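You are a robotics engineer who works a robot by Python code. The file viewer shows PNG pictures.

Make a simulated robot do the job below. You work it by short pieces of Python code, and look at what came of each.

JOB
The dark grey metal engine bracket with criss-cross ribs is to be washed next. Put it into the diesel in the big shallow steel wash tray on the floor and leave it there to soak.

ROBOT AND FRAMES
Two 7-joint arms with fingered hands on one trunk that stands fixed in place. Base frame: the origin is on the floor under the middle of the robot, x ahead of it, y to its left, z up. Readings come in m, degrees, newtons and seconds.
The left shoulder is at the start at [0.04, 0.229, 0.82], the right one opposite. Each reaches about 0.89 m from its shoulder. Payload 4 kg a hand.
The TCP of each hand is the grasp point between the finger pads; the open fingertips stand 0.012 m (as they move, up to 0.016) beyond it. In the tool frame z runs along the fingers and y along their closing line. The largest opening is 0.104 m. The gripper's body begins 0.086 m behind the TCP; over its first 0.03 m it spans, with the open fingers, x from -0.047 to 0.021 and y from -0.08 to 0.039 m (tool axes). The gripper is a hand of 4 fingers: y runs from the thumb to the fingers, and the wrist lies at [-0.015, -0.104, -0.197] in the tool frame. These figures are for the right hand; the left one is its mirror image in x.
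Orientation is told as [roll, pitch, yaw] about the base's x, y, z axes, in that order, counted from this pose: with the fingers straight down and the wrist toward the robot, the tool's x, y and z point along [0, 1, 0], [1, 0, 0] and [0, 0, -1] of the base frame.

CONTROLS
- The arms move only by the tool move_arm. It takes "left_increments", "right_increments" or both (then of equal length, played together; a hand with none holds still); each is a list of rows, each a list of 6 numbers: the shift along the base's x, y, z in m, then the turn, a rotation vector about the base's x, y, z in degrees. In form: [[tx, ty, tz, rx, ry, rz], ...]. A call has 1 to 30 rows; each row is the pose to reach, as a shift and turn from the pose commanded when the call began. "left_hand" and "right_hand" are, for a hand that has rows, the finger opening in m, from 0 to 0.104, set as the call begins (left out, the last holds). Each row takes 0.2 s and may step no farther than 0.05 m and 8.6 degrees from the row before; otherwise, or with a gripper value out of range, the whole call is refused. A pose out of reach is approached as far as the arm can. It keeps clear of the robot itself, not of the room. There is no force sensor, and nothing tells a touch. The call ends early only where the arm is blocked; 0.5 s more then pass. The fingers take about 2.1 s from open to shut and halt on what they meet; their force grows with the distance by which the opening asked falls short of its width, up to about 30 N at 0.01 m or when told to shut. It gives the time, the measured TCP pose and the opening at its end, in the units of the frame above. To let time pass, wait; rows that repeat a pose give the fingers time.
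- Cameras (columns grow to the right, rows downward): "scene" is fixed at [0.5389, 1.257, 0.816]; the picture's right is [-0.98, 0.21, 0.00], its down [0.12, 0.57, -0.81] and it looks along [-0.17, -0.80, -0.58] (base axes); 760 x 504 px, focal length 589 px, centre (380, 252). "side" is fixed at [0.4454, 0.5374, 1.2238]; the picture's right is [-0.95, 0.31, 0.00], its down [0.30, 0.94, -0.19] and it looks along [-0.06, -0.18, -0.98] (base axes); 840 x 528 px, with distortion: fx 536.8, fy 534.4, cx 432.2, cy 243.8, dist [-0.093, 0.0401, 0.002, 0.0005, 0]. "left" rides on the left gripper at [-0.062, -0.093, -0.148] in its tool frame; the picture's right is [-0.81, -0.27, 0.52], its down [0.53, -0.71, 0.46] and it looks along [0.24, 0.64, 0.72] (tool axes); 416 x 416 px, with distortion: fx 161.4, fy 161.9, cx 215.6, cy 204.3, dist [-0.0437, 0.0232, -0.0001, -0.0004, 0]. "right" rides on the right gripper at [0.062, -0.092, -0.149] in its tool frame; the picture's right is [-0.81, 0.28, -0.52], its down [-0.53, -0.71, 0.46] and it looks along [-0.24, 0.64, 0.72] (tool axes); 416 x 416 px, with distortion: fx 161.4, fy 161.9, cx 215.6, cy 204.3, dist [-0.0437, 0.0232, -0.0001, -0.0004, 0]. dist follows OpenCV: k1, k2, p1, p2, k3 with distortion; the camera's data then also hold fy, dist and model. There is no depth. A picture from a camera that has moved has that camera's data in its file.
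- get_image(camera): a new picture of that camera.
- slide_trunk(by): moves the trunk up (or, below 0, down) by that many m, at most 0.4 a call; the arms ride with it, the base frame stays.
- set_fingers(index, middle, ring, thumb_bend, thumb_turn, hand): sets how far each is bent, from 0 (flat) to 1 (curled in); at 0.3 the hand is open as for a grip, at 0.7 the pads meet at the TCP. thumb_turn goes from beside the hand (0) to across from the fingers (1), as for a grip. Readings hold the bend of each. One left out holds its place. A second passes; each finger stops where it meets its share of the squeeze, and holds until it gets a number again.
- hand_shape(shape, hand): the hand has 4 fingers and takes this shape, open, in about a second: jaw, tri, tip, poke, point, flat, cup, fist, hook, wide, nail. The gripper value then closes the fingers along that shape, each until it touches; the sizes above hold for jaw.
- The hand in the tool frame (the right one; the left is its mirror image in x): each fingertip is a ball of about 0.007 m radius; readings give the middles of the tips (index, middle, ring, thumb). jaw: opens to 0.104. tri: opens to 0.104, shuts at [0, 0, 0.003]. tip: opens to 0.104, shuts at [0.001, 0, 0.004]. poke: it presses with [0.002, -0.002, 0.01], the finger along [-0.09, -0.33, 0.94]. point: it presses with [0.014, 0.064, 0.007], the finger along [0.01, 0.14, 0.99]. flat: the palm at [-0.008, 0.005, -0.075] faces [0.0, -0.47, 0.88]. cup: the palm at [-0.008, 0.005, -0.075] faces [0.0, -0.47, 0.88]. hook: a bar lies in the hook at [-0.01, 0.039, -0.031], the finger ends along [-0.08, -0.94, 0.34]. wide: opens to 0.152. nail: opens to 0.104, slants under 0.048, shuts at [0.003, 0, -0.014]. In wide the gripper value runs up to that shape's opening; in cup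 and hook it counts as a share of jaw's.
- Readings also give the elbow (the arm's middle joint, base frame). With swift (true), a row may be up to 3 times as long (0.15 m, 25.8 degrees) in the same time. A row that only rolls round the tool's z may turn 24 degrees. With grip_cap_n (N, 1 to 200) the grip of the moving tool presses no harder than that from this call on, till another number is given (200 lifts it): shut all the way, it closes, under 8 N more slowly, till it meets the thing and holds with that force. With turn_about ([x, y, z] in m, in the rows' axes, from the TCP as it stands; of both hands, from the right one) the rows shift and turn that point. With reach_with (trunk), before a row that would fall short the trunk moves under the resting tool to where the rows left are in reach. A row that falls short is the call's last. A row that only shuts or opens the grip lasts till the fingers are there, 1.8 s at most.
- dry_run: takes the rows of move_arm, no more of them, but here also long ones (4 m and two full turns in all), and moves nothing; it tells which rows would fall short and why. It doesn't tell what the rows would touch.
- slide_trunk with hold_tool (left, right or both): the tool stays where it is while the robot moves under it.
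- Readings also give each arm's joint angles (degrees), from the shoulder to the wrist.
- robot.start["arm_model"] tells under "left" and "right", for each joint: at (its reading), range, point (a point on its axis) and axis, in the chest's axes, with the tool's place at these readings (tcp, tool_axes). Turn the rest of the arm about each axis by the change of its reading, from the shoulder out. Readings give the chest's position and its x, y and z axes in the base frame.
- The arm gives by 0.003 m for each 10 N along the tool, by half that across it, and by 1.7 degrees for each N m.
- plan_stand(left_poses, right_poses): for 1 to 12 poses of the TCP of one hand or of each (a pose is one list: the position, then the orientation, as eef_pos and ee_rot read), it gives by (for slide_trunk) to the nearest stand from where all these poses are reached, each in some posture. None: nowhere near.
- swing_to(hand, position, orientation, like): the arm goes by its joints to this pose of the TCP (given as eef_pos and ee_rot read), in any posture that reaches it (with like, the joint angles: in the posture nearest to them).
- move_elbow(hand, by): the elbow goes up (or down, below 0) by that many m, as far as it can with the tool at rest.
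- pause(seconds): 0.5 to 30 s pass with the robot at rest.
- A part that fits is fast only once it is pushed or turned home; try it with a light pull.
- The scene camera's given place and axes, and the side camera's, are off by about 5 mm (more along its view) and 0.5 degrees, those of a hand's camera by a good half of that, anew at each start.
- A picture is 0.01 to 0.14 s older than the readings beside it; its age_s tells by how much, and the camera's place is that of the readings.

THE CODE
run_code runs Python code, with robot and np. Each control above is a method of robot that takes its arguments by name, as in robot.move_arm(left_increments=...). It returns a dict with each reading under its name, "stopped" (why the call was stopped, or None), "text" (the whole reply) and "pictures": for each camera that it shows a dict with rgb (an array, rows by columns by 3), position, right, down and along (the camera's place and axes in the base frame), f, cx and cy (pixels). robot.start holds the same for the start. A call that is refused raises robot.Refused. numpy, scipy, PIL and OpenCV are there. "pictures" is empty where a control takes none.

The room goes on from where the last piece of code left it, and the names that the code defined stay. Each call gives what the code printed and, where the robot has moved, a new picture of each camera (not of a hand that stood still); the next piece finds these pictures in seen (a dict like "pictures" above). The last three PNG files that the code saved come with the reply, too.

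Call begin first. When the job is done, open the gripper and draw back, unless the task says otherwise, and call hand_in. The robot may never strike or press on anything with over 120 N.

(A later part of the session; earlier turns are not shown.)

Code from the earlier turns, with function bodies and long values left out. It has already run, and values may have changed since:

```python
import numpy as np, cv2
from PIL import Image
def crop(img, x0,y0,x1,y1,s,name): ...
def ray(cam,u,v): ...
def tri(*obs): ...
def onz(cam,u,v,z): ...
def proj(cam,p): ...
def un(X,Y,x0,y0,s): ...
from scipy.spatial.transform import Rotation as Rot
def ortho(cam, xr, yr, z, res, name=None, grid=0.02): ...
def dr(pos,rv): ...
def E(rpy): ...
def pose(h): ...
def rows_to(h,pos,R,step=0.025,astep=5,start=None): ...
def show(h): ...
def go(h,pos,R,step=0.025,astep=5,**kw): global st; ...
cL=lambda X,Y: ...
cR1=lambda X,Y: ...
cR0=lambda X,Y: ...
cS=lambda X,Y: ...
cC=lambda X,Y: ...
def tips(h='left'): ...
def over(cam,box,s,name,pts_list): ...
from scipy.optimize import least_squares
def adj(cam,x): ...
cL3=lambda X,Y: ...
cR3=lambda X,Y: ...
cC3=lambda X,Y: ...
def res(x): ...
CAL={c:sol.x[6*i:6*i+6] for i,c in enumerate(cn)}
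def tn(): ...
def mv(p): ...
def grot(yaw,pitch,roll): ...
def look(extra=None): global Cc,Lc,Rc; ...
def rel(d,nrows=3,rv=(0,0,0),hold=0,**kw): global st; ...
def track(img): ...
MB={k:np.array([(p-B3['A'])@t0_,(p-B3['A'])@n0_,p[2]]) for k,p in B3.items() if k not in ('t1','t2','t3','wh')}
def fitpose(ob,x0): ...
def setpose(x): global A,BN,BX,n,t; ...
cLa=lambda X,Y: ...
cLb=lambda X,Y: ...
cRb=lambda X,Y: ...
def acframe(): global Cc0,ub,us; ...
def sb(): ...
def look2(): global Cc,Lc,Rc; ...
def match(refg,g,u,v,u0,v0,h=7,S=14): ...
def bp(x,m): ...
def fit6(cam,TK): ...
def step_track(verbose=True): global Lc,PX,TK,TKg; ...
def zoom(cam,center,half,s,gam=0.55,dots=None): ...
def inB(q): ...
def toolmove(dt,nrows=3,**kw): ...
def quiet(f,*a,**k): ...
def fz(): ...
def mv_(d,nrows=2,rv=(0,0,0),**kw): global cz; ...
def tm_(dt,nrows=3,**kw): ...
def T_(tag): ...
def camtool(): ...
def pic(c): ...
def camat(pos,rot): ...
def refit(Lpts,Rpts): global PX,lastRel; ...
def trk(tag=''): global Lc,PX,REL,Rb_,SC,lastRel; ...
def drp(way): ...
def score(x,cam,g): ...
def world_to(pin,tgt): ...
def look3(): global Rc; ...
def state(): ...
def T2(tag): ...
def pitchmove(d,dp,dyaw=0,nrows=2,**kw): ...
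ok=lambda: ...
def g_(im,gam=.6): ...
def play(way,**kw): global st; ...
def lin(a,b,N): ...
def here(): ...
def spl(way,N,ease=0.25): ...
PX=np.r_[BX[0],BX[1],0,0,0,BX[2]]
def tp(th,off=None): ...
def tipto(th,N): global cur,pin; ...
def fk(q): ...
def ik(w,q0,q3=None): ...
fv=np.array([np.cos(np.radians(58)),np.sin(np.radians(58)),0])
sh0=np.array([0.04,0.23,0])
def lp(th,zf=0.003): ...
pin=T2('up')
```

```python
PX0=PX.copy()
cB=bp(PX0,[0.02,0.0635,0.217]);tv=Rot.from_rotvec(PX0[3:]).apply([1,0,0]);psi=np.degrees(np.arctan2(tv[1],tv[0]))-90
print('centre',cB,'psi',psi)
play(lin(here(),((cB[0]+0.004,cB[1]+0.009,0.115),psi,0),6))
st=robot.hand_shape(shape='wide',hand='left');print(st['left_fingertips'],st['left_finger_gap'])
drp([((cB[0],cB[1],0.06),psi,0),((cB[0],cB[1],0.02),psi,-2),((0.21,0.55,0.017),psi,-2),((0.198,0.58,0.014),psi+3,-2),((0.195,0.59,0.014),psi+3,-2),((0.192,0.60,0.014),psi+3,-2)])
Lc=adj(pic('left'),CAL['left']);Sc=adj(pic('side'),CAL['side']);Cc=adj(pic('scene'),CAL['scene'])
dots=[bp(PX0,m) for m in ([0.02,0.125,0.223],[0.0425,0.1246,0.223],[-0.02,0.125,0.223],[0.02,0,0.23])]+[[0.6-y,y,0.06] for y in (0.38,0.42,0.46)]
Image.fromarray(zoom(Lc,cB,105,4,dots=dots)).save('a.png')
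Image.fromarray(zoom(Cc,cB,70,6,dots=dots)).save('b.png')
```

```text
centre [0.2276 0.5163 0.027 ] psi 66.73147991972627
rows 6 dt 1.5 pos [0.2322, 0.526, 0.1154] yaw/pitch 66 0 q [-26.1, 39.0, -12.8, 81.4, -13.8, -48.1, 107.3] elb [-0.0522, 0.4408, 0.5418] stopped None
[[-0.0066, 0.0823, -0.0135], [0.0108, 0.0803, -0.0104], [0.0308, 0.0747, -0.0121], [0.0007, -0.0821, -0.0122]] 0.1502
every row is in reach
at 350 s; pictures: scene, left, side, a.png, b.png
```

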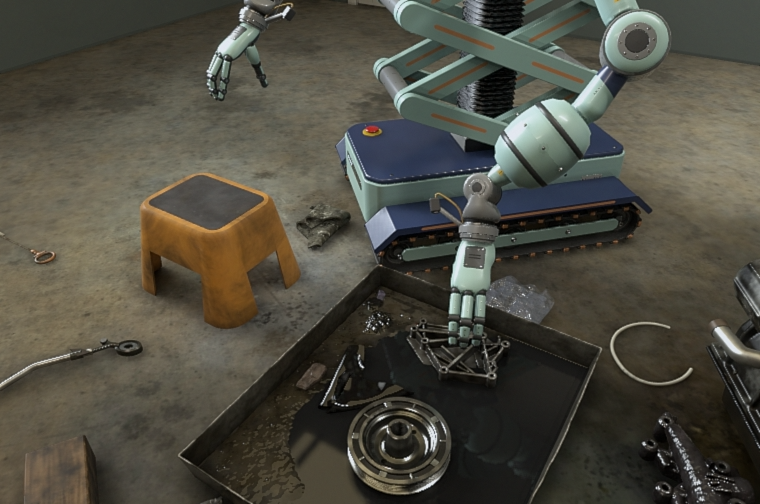

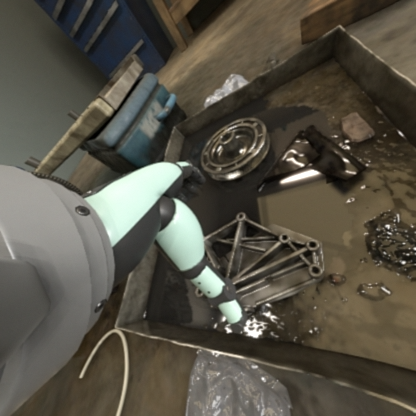

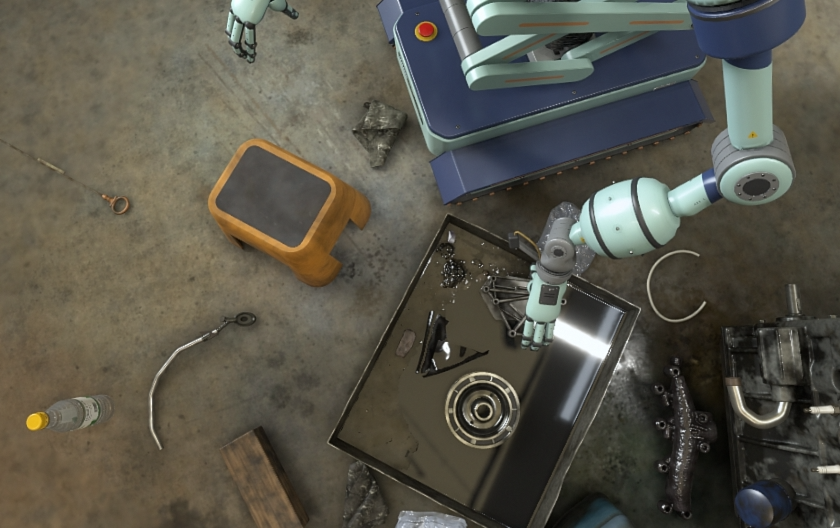

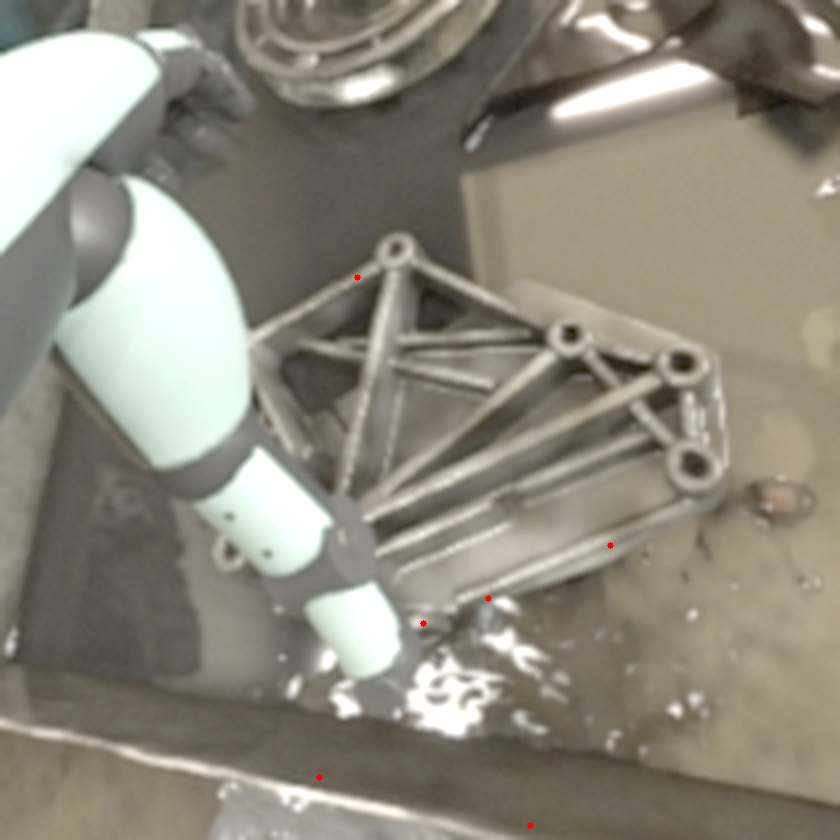

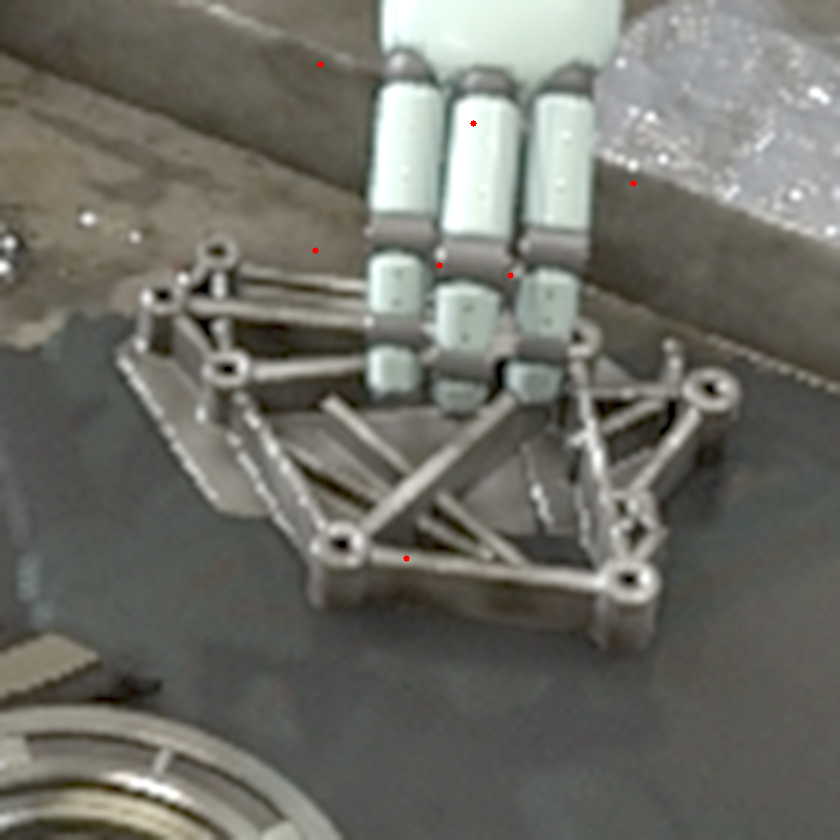

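```python
fB=np.array([np.cos(np.radians(psi)),np.sin(np.radians(psi)),0])
tg=bp(PX0,[0.018,0.062,0.217])+0.004*fB
play(lin(here(),((tg[0],tg[1],0.055),psi,0),5));lastRel=None;trk('55')
def inB(P): return np.round(Rot.from_rotvec(PX[3:]).inv().apply(np.atleast_2d(P)-PX[:3]-[0,0,0.2])+[0,0,0.2],4)
print(inB(tips()))
tg=bp(PX,[0.018,0.062,0.217])+0.004*fB
if np.sort(SC)[1]>0.4:
    play(lin(here(),((tg[0],tg[1],0.023),psi,0),5));lastRel=None;trk('23');print(inB(tips()),tips().round(3))
look3()
```

```text
rows 5 dt 1.4 pos [0.2303, 0.5214, 0.0549] yaw/pitch 67 0 q [-17.4, 32.1, -16.0, 63.6, -21.3, -39.5, 110.8] elb [-0.0177, 0.4064, 0.5029] stopped None
   55 t 351.8 sc 0.4 pinch [ 8.9 58.5 34. ] roll/tilt/yaw [0.2 5.1 0.5] zb [ 5  5 12 14 16]
[[ 0.0136 -0.0206  0.266 ]
 [ 0.0297 -0.0206  0.265 ]
 [ 0.0466 -0.0194  0.2691]
 [ 0.0181  0.1458  0.2523]]
rows 5 dt 1.5 pos [0.2322, 0.5202, 0.0234] yaw/pitch 67 -0 q [-11.2, 27.9, -16.6, 50.7, -27.2, -33.4, 113.6] elb [0.0098, 0.3813, 0.4857] stopped None
   23 t 353.3 sc 0.6 pinch [11.  59.   1.9] roll/tilt/yaw [0.5 4.5 0.1] zb [ 5  5 12 13 15]
[[ 0.0115 -0.023   0.2336]
 [ 0.0277 -0.0232  0.2327]
 [ 0.0445 -0.0221  0.2368]
 [ 0.017   0.1435  0.2218]] [[0.27  0.595 0.037]
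 [0.255 0.601 0.036]
 [0.24  0.607 0.04 ]
 [0.199 0.444 0.039]]
at 353 s; pictures: scene, left, side, a.png
```

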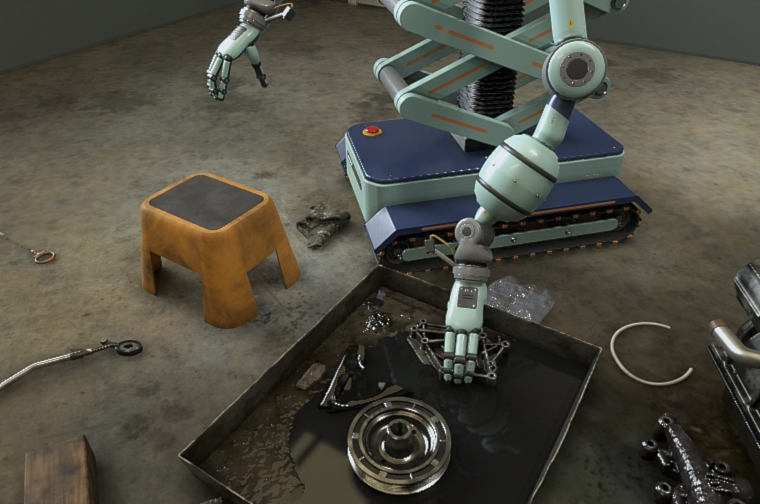

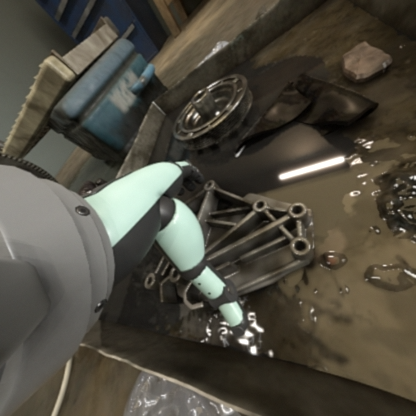

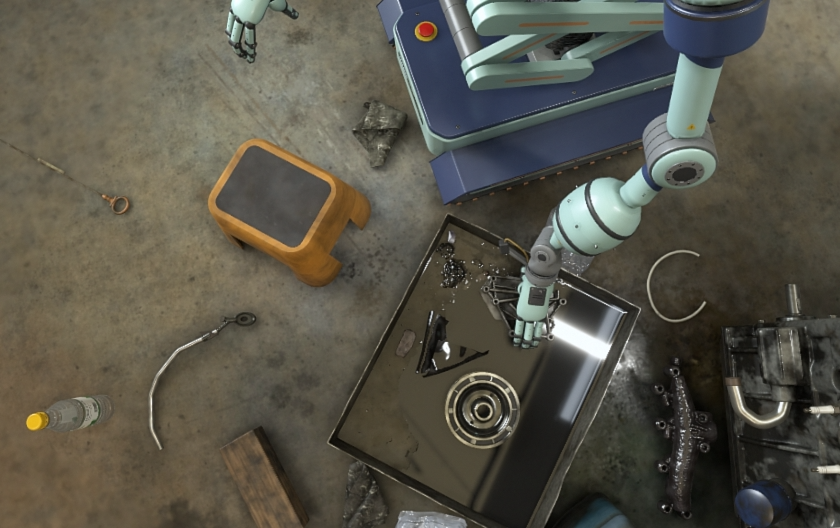

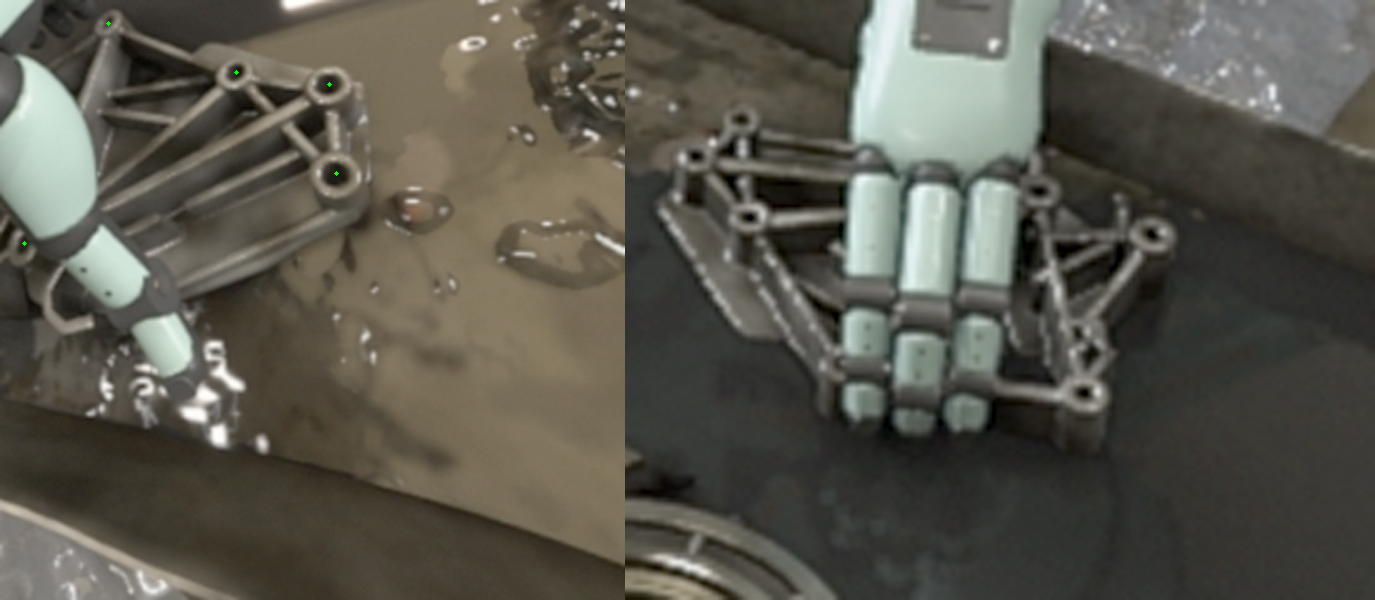

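```python
mv_([-0.001,-0.001,-0.004],2,left_hand=0.136,grip_cap_n=6);mv_([0,0,0],2);lastRel=None;trk('136');print(inB(tips()),st['left_finger_gap'])
dz=0.2115-inB(tips())[3,2]-(-0.002);print(dz)
mv_([0,0,float(np.clip(dz,-0.006,0.003))],2);print(inB(tips()))
mv_([0,0,0],1,left_hand=0.115);st=robot.pause(seconds=0.8);lastRel=None;trk('shut');print(inB(tips()),st['left_finger_gap'],st['left_eef_pos'])
look3()
```

```text
136 t 355.0 sc 0.6 pinch [ 8.3 59.1 -2.1] roll/tilt/yaw [0.7 4.4 0.6] zb [ 4  3 10 12 14]
[[ 0.0137 -0.0155  0.2231]
 [ 0.0312 -0.015   0.2224]
 [ 0.0482 -0.0151  0.2241]
 [ 0.0183  0.1344  0.2104]] 0.1359
0.00309999999999999
[[ 0.0135 -0.0152  0.2258]
 [ 0.0312 -0.0151  0.2257]
 [ 0.0474 -0.0146  0.228 ]
 [ 0.0178  0.1337  0.2154]]
   shut t 357.7 sc 0.6 pinch [ 8.  57.7  1.2] roll/tilt/yaw [0.7 4.7 0.8] zb [ 5  5 11 13 15]
[[ 0.0144 -0.012   0.2223]
 [ 0.0317 -0.0094  0.2191]
 [ 0.0476 -0.0112  0.2247]
 [ 0.0178  0.1266  0.2111]] 0.1234 [0.2295, 0.5201, 0.0223]
at 358 s; pictures: scene, left, side, a.png
```

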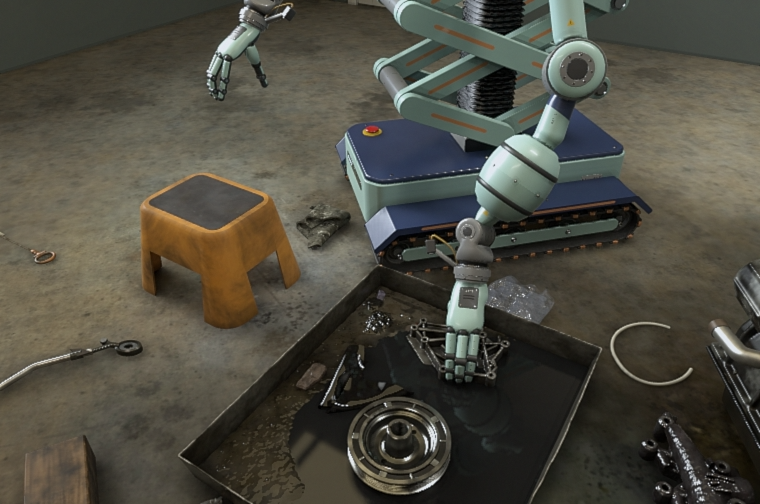

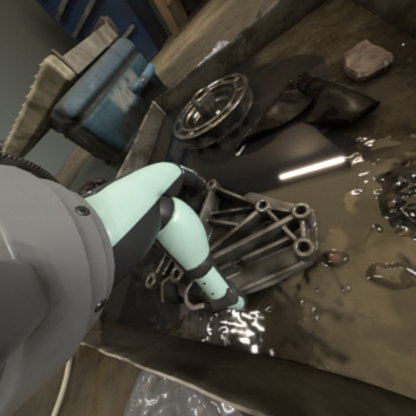

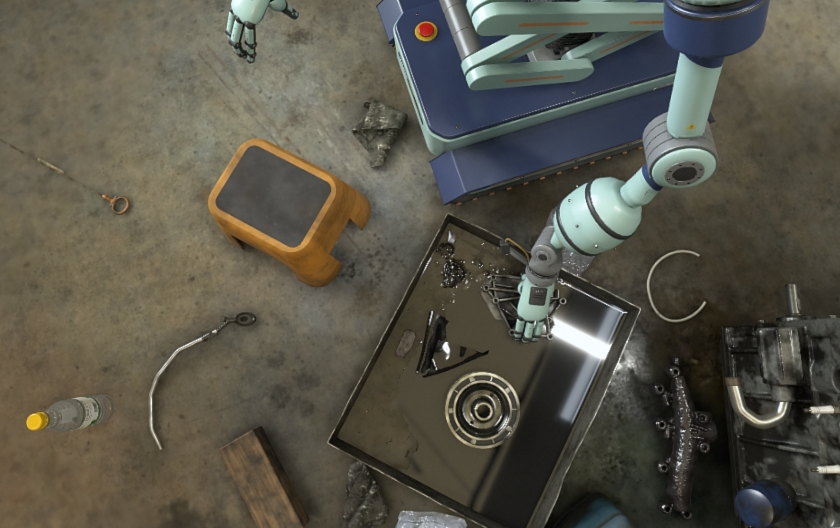

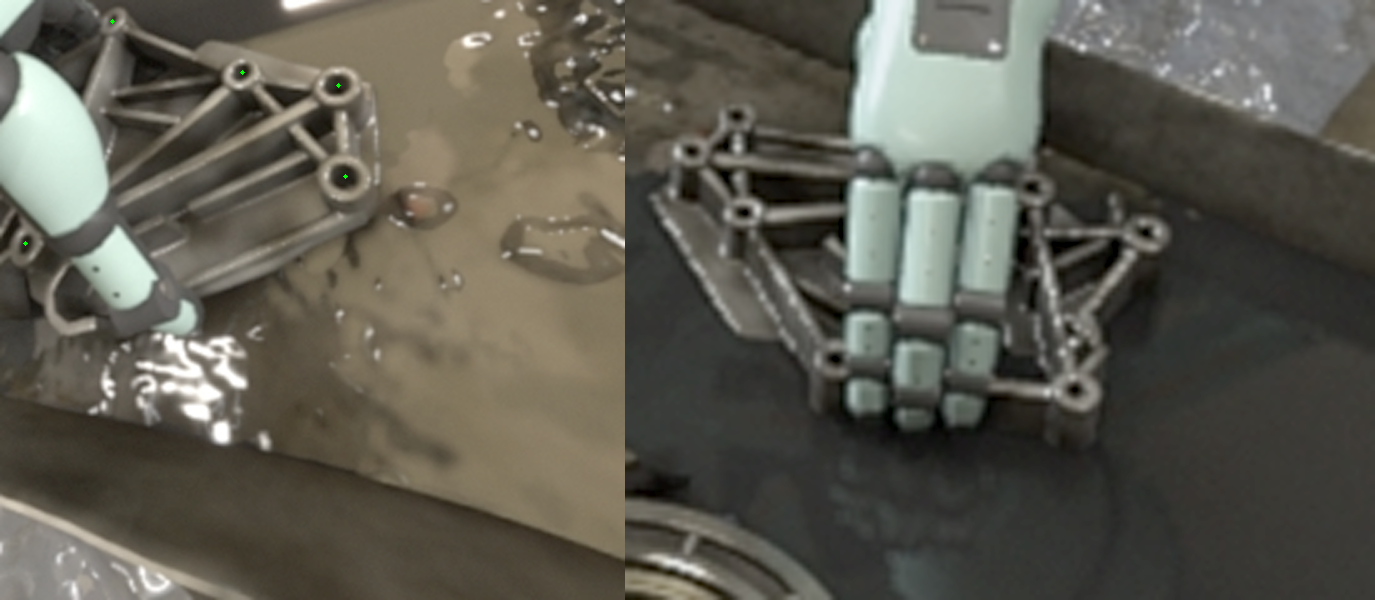

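```python
for w_ in [((0.221,0.541,0.0195),67,0.5),((0.210,0.561,0.0165),68,1),((0.200,0.579,0.0145),69,1)]:
    play(lin(here(),w_,5));trk('slide');c=bp(PX,[0.02,0.0635,0.2]);print('   centre',c.round(3),inB(tips()).tolist(),st['left_finger_gap'])
    if st['stopped'] or np.linalg.norm(c[:2]-np.array(st['left_eef_pos'][:2]))>0.02: break
look3()
```

```text
rows 5 dt 1.5 pos [0.2227, 0.5406, 0.0192] yaw/pitch 67 1 q [-10.9, 28.1, -15.3, 46.7, -30.7, -29.5, 116.6] elb [0.0101, 0.3837, 0.4893] stopped None
   slide t 359.2 sc 0.6 pinch [ 7.6 57.5  0.4] roll/tilt/yaw [-0.8  4.7  1. ] zb [ 3  4 10  9 11]
   centre [0.219 0.534 0.008] [[0.0146, -0.0124, 0.2206], [0.0322, -0.0097, 0.2183], [0.0491, -0.011, 0.2231], [0.0192, 0.1268, 0.2099]] 0.1226
rows 5 dt 1.5 pos [0.2104, 0.5628, 0.0173] yaw/pitch 68 1 q [-10.1, 28.5, -13.9, 42.0, -33.4, -26.1, 119.6] elb [0.0134, 0.3877, 0.4882] stopped None
   slide t 360.7 sc 0.3 pinch [10.2 63.   2.3] roll/tilt/yaw [-5.1 -6.4 -1.6] zb [ -2   5  -4 -19 -22]
   centre [ 0.209  0.566 -0.009] [[0.0115, -0.0009, 0.2197], [0.0278, -0.0018, 0.2172], [0.0458, -0.0083, 0.2218], [0.0218, 0.1286, 0.2364]] 0.1197
rows 5 dt 1.5 pos [0.1985, 0.5762, 0.0147] yaw/pitch 69 1 q [-8.8, 28.6, -13.1, 37.0, -35.4, -22.2, 121.8] elb [0.0186, 0.388, 0.4906] stopped None
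   slide t 362.2 sc 0.2 pinch [-6.1 54.9 -2.5] roll/tilt/yaw [-5.3 -8.5 -0.5] zb [  0   7  -4 -21 -23]
   centre [ 0.208  0.567 -0.009] [[0.0279, -0.0042, 0.2106], [0.0446, -0.0038, 0.2079], [0.0617, -0.0154, 0.214], [0.0356, 0.1194, 0.2318]] 0.114
at 362 s; pictures: scene, left, side, a.png
```

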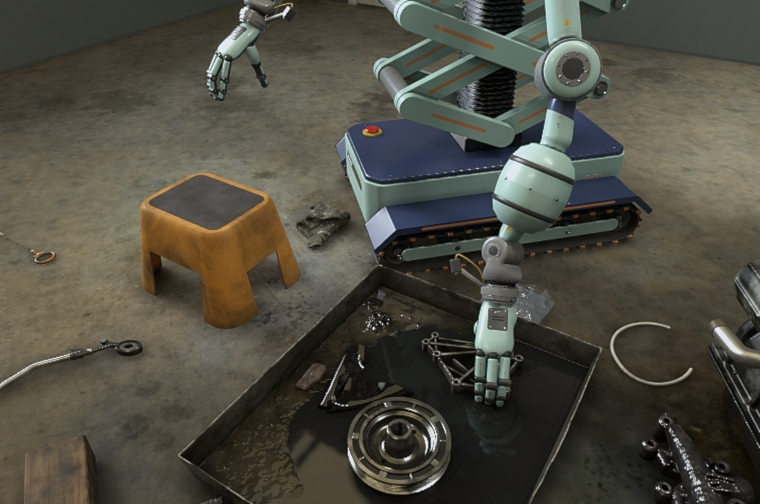

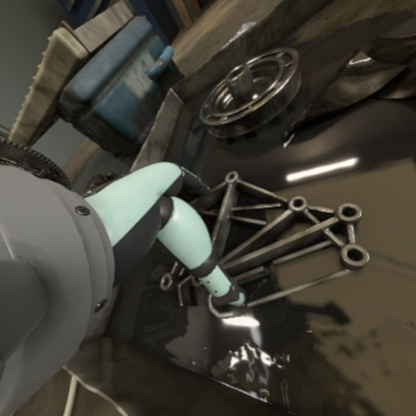

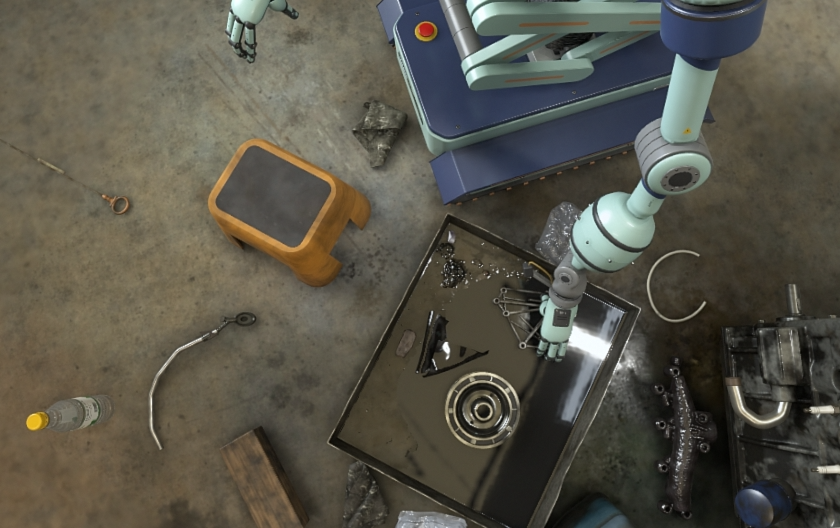

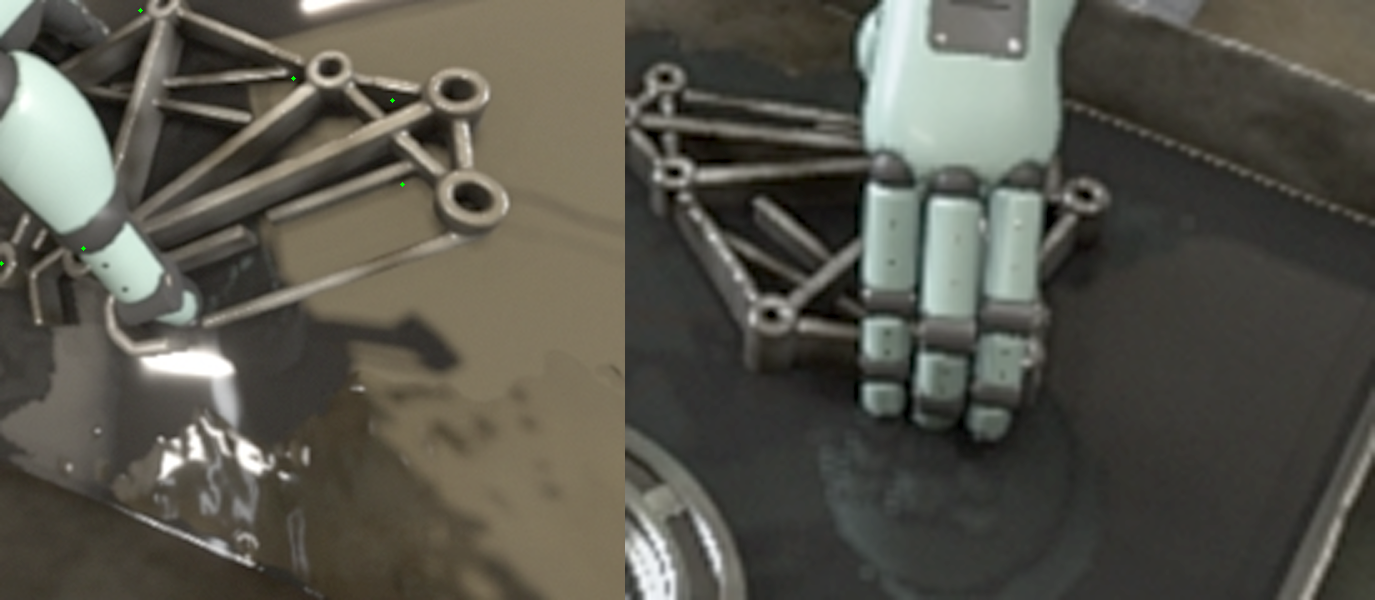

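```python
mv_([0,0,0.002],1,left_hand=0.145);st=robot.pause(seconds=0.6);print(st['left_finger_gap'],st['left_fingertips'])
mv_([0,0,0.03],4);print(st['left_finger_gap'],st['left_fingertips'])
play(lin(here(),((0.17,0.57,0.17),69,1),6))
Lc=adj(pic('left'),CAL['left']);Sc=adj(pic('side'),CAL['side']);Cc=adj(pic('scene'),CAL['scene'])
crop(g_(Cc['rgb']),380,300,560,430,6,'a.png')
crop(g_(Sc['rgb']),460,260,600,390,7,'b.png')
```

```text
0.1489 [[-0.006, 0.0794, -0.0115], [0.0114, 0.0791, -0.01], [0.028, 0.0798, -0.0147], [0.0003, -0.0758, -0.0098]]
0.1454 [[-0.006, 0.0794, -0.0115], [0.0114, 0.0791, -0.01], [0.028, 0.0798, -0.0147], [0.0004, -0.0803, -0.0117]]
rows 6 dt 1.8 pos [0.1712, 0.5707, 0.1703] yaw/pitch 69 1 q [-42.9, 48.2, -5.6, 92.6, -10.8, -48.7, 115.2] elb [-0.0962, 0.4841, 0.6068] stopped None
at 367 s; pictures: scene, left, side, a.png, b.png
```

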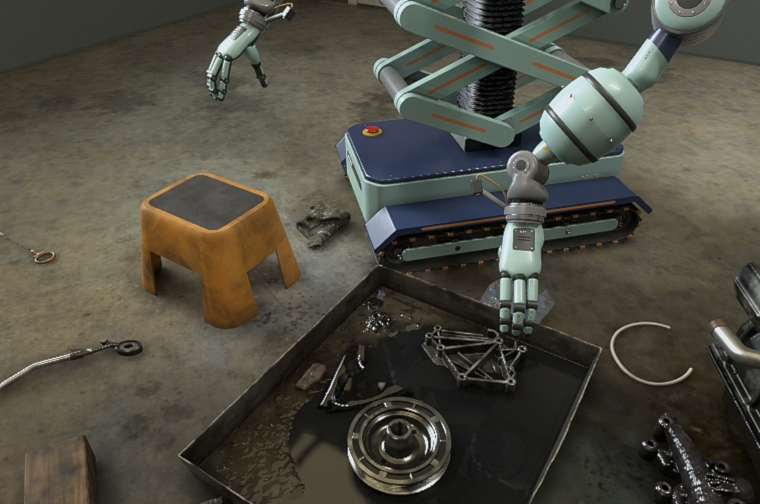

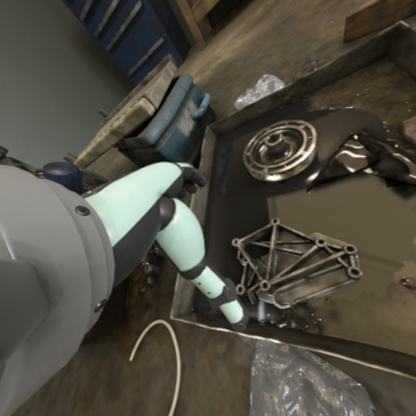

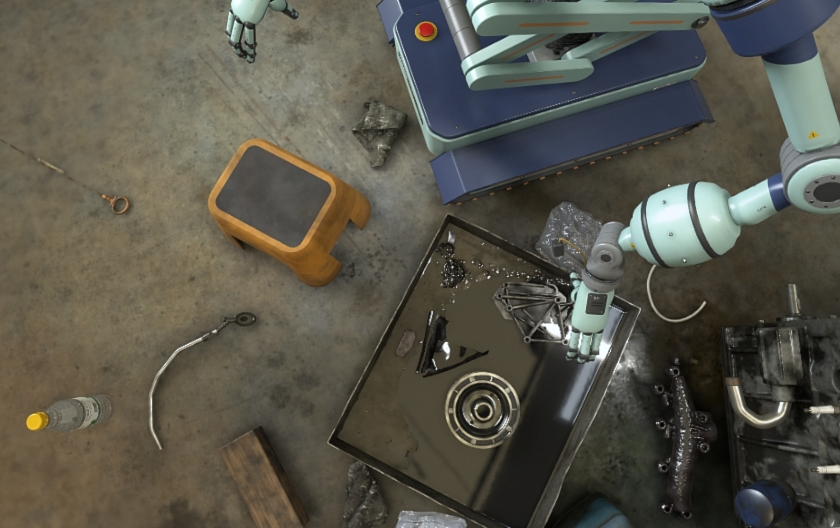

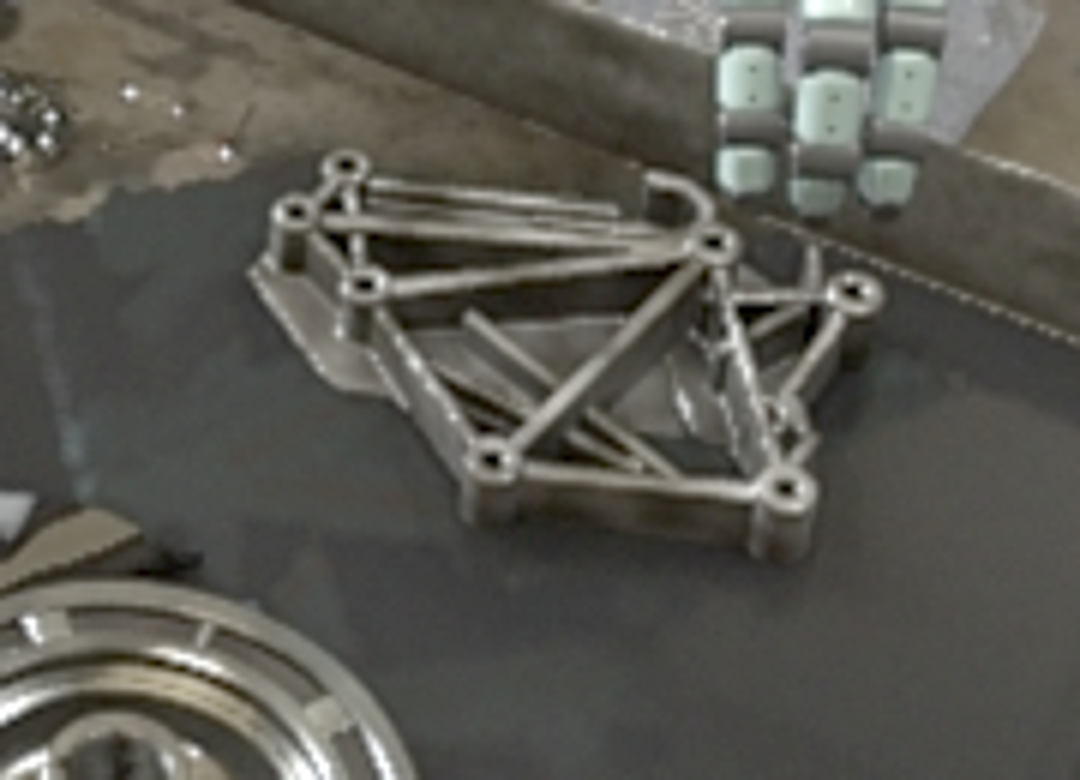

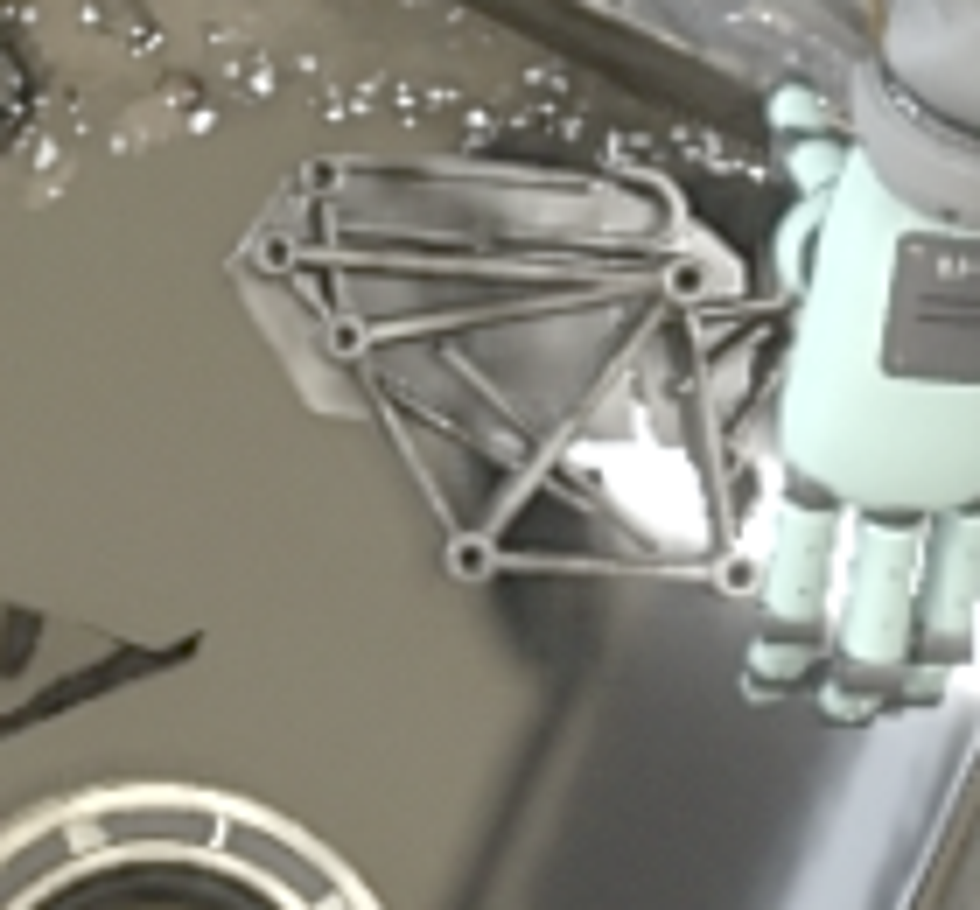

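```python
def fit6(ob,x0):
    def f(x): return np.concatenate([proj(c,bp(x,MB[k]))[0]-[u,v] for k,(c,u,v) in ob])
    s=least_squares(f,x0,x_scale=[.01]*3+[.1]*3);print('rms',np.sqrt(np.mean(s.fun**2)));return s.x
ob=[(k,(Cc,*un(X,Y,380,300,6))) for k,X,Y in [('A',492,459),('B',786,488),('C',713,243),('D',855,291),('E',366,286),('F',296,212),('G',345,165)]]
ob+=[(k,(Sc,*un(X,Y,460,260,7))) for k,X,Y in [('A',471,556),('B',738,573),('C',687,277),('E',346,337),('F',277,251),('G',324,173)]]
PX=fit6(ob,PX0);lastRel=None
def rep():
    for k in 'ABCDEFG': print(k,bp(PX,MB[k]*[1,1,0]+[0,0,0.2]).round(3),end='; ')
    tv=Rot.from_rotvec(PX[3:]).apply([1,0,0]);ps=np.degrees(np.arctan2(tv[1],tv[0]))-90
    print('\ncentre',bp(PX,[0.02,0.0635,0.2]).round(3),'psi %.1f'%ps);return ps
psi=rep();PX1=PX.copy()
trk('lc');psi=rep()
# height of the straight outer rib
for a,b in [((617,212),(590,187)),((400,190),(380,171)),((650,178),(622,171))]:
    P=tri((Cc,*un(*a,380,300,6)),(Sc,*un(*b,460,260,7)));PXs=PX;PX=PX1;print(inB(P[0]),P[1]);PX=PXs
fB=np.array([np.cos(np.radians(psi)),np.sin(np.radians(psi)),0])
tg=bp(PX1,[0.004,0.060,0.217])+0.002*fB;print(tg)
drp([((tg[0],tg[1],0.06),psi,0),((tg[0],tg[1],0.02),psi,0),((tg[0]+0.003,tg[1]+0.03,0.014),psi,0),((tg[0]+0.005,tg[1]+0.05,0.012),psi,0),((tg[0]+0.005,tg[1]+0.06,0.012),psi,0),((tg[0]+0.005,tg[1]+0.07,0.012),psi,0)])
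```

```text
rms 0.1817840883368846
A [0.243 0.587 0.005]; B [0.165 0.618 0.006]; C [0.151 0.526 0.012]; D [0.116 0.551 0.012]; E [0.257 0.51  0.01 ]; F [0.27  0.478 0.011]; G [0.248 0.46  0.013]; 
centre [0.201 0.535 0.01 ] psi 68.3
   lc t 366.6 sc 0.9 pinch [-34.   42.5 148.1] roll/tilt/yaw [-0.6  5.   0.5] zb [ 7  8 13 12 14]
A [0.245 0.59  0.007]; B [0.167 0.62  0.008]; C [0.154 0.528 0.014]; D [0.118 0.553 0.013]; E [0.26  0.513 0.011]; F [0.273 0.481 0.012]; G [0.251 0.463 0.014]; 
centre [0.203 0.538 0.011] psi 68.6
[[0.0346 0.1184 0.2128]] [0.0004051425786789159, 0.0004051425786790158]
[[-0.0335  0.1188  0.2125]] [0.0012010903386808578, 0.0012010903386808402]
[[0.043  0.1237 0.224 ]] [0.0003446000272099067, 0.00034460002720989615]
[0.2182 0.5358 0.0265]
every row is in reach
at 367 s; pictures: scene, side
```

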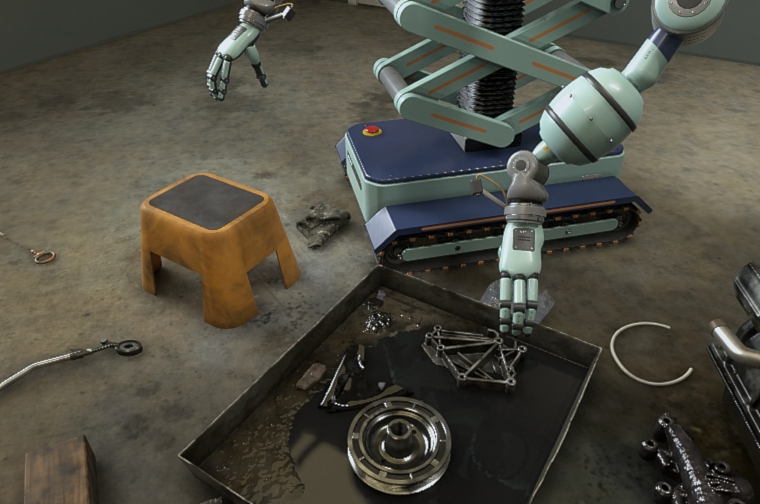

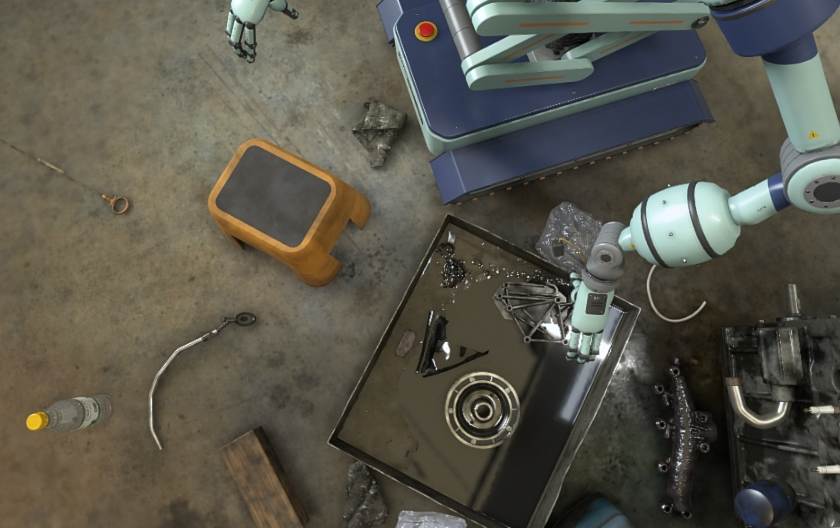

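```python
PX=PX1.copy()
tg=bp(PX,[0.02,0.051,0.22])
play(lin(here(),((tg[0],tg[1],0.062),psi,-2),8),left_hand=0.118);lastRel=None;trk('62');print(inB(tips()))
ok=np.sort(SC)[1]>0.35 and np.linalg.norm(PX[:2]-PX1[:2])<0.006
if not ok: PX=PX1.copy()
T=inB(tips());d=Rot.from_rotvec(PX[3:]).apply([0.02-T[3,0],0.117-T[3,1],0.2215-T[3,2]]);print(ok,d)
mv_(d,5);print(inB(tips()),st['left_eef_pos'],st['left_finger_gap'])
look3()
```

```text
rows 8 dt 2.0 pos [0.2064, 0.5479, 0.0618] yaw/pitch 69 -2 q [-20.5, 36.3, -15.8, 64.5, -15.0, -37.0, 110.4] elb [-0.0341, 0.4247, 0.5228] stopped None
   62 t 368.6 sc 0.5 pinch [ 7.3 54.3 39.4] roll/tilt/yaw [-0.4  2.3 -0.1] zb [ 4  5 11 11 13]
[[ 0.0142 -0.0105  0.2564]
 [ 0.0319 -0.0111  0.2556]
 [ 0.0491 -0.0114  0.2599]
 [ 0.0217  0.1225  0.2523]]
True [ 0.0026  0.0023 -0.0311]
[[ 0.013  -0.0159  0.2263]
 [ 0.0307 -0.0166  0.2255]
 [ 0.0479 -0.0168  0.2297]
 [ 0.0206  0.1164  0.2211]] [0.2084, 0.5504, 0.0311] 0.1172
at 370 s; pictures: scene, left, side, a.png
```

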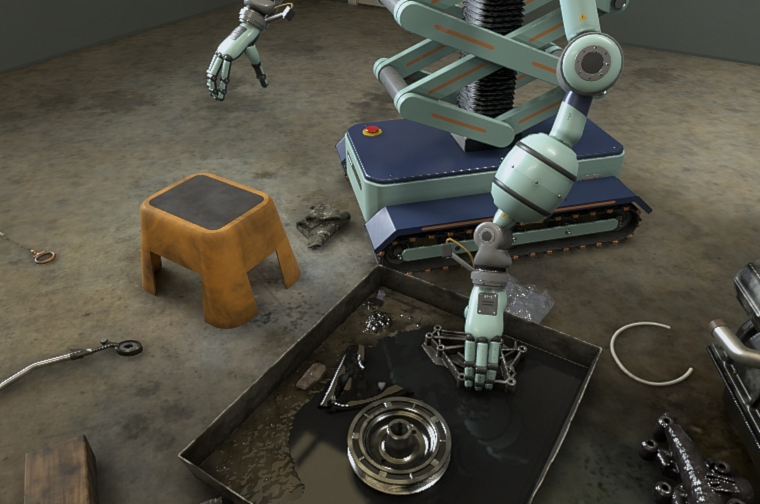

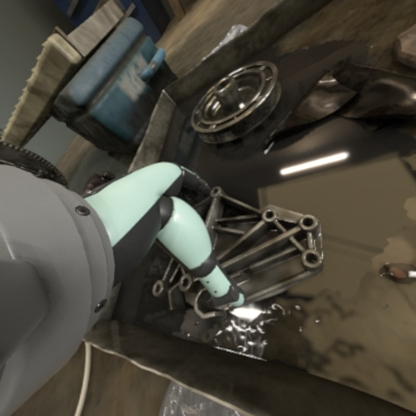

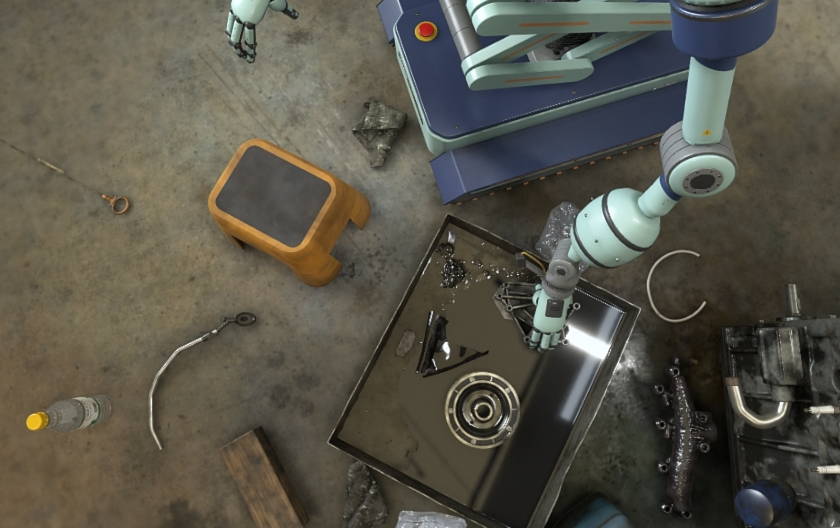

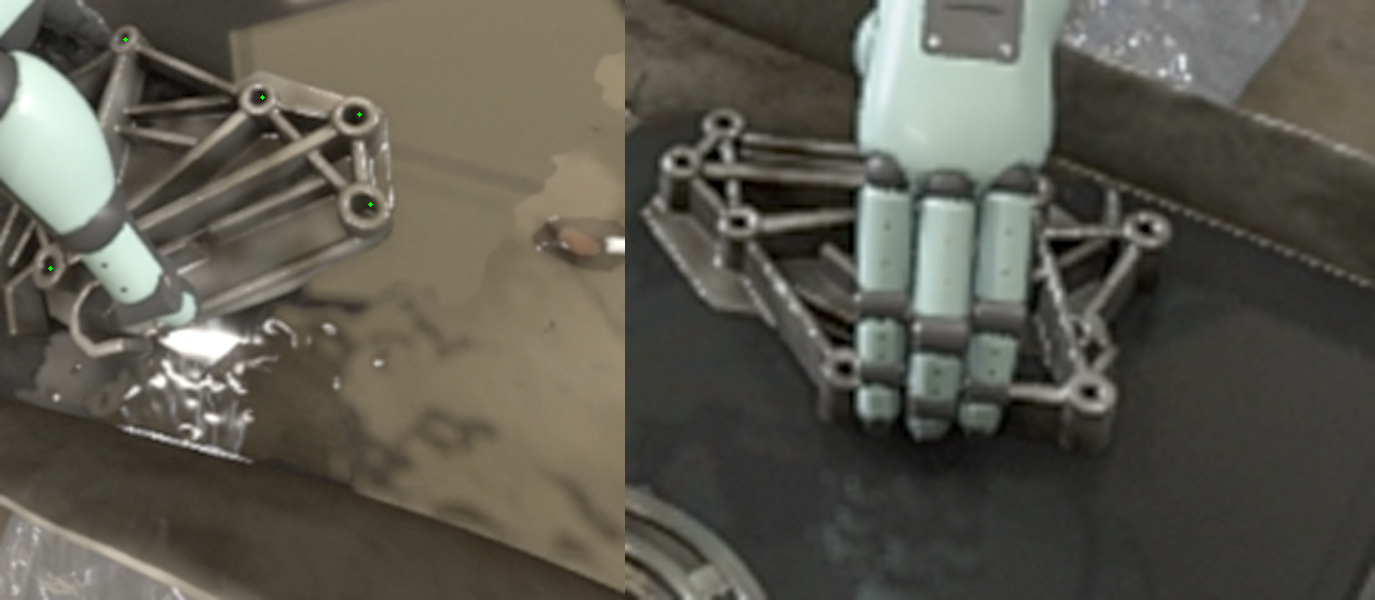

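```python
mv_([0,0,-0.003],2,left_hand=0.098,grip_cap_n=6);st=robot.pause(seconds=0.8);lastRel=None;trk('shut');print(inB(tips()).tolist(),st['left_finger_gap'],st['left_eef_pos'])
h=here();print(h)
for w_ in [((h[0][0]+0.002,h[0][1]+0.014,0.0235),psi,0),((h[0][0]+0.004,h[0][1]+0.028,0.0195),psi,1),((h[0][0]+0.006,h[0][1]+0.042,0.018),psi,1),((h[0][0]+0.007,h[0][1]+0.052,0.018),psi,1)]:
    play(lin(here(),w_,4));trk('slide');c=bp(PX,[0.02,0.051,0.2]);print('   centre',c.round(3),inB(tips()).tolist(),st['left_finger_gap'])
    if st['stopped'] or np.linalg.norm(c[:2]-np.array(st['left_eef_pos'][:2]))>0.015: break
look3()
```

```text
shut t 371.7 sc 0.6 pinch [ 8.1 48.   8.3] roll/tilt/yaw [-0.8  2.4  0. ] zb [ 4  5 11  9 11]
[[0.0143, -0.0127, 0.2231], [0.0309, -0.0108, 0.2223], [0.0477, -0.0096, 0.2245], [0.0202, 0.1105, 0.2201]] 0.1029 [0.2079, 0.5506, 0.0298]
(array([0.2079, 0.5506, 0.0298]), np.float64(68.60296662741816), np.float64(-1.7000051731904928))
rows 4 dt 1.2 pos [0.2115, 0.5667, 0.0252] yaw/pitch 68 -0 q [-11.3, 30.6, -15.3, 45.5, -26.0, -27.5, 114.8] elb [0.0078, 0.3996, 0.4974] stopped None
   slide t 372.9 sc 0.6 pinch [ 6.7 47.3  6.1] roll/tilt/yaw [-0.1  2.1  0.6] zb [3 3 6 6 7]
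   centre [0.211 0.562 0.005] [[0.0158, -0.0136, 0.2208], [0.0324, -0.0115, 0.2201], [0.0491, -0.0101, 0.2226], [0.0199, 0.1107, 0.2188]] 0.104
rows 4 dt 1.2 pos [0.2109, 0.5763, 0.0173] yaw/pitch 68 1 q [-7.9, 29.1, -14.3, 37.8, -32.0, -23.3, 118.9] elb [0.0305, 0.3901, 0.4886] stopped None
   slide t 374.1 sc 0.7 pinch [ 3.9 47.2 -1.6] roll/tilt/yaw [-0.8  0.6  0.5] zb [3 4 4 2 2]
   centre [0.213 0.571 0.003] [[0.018, -0.0102, 0.2121], [0.0348, -0.0087, 0.2101], [0.0526, -0.0087, 0.2142], [0.0228, 0.1084, 0.2127]] 0.0999
rows 4 dt 1.3 pos [0.2145, 0.593, 0.0169] yaw/pitch 68 1 q [-5.0, 29.3, -14.0, 32.3, -33.9, -19.9, 119.9] elb [0.0438, 0.3888, 0.4901] stopped None
   slide t 375.4 sc 0.6 pinch [ 2.9 47.7 -0.7] roll/tilt/yaw [-0.6  0.6  0.1] zb [2 3 3 1 1]
   centre [0.218 0.588 0.002] [[0.0189, -0.0096, 0.2129], [0.0361, -0.0075, 0.2117], [0.0533, -0.0075, 0.2148], [0.0246, 0.1089, 0.2135]] 0.1023
rows 4 dt 1.3 pos [0.2128, 0.6044, 0.0184] yaw/pitch 69 1 q [-3.3, 29.3, -13.6, 29.0, -36.5, -18.4, 121.8] elb [0.0522, 0.3921, 0.4934] stopped None
   slide t 376.7 sc 0.6 pinch [ 1.3 48.3  0.6] roll/tilt/yaw [-0.4  1.3  0.2] zb [3 3 4 2 2]
   centre [0.218 0.6   0.003] [[0.0205, -0.009, 0.2143], [0.0377, -0.0069, 0.2131], [0.0534, -0.0079, 0.2163], [0.0272, 0.109, 0.2135]] 0.0988
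at 377 s; pictures: scene, left, side, a.png
```

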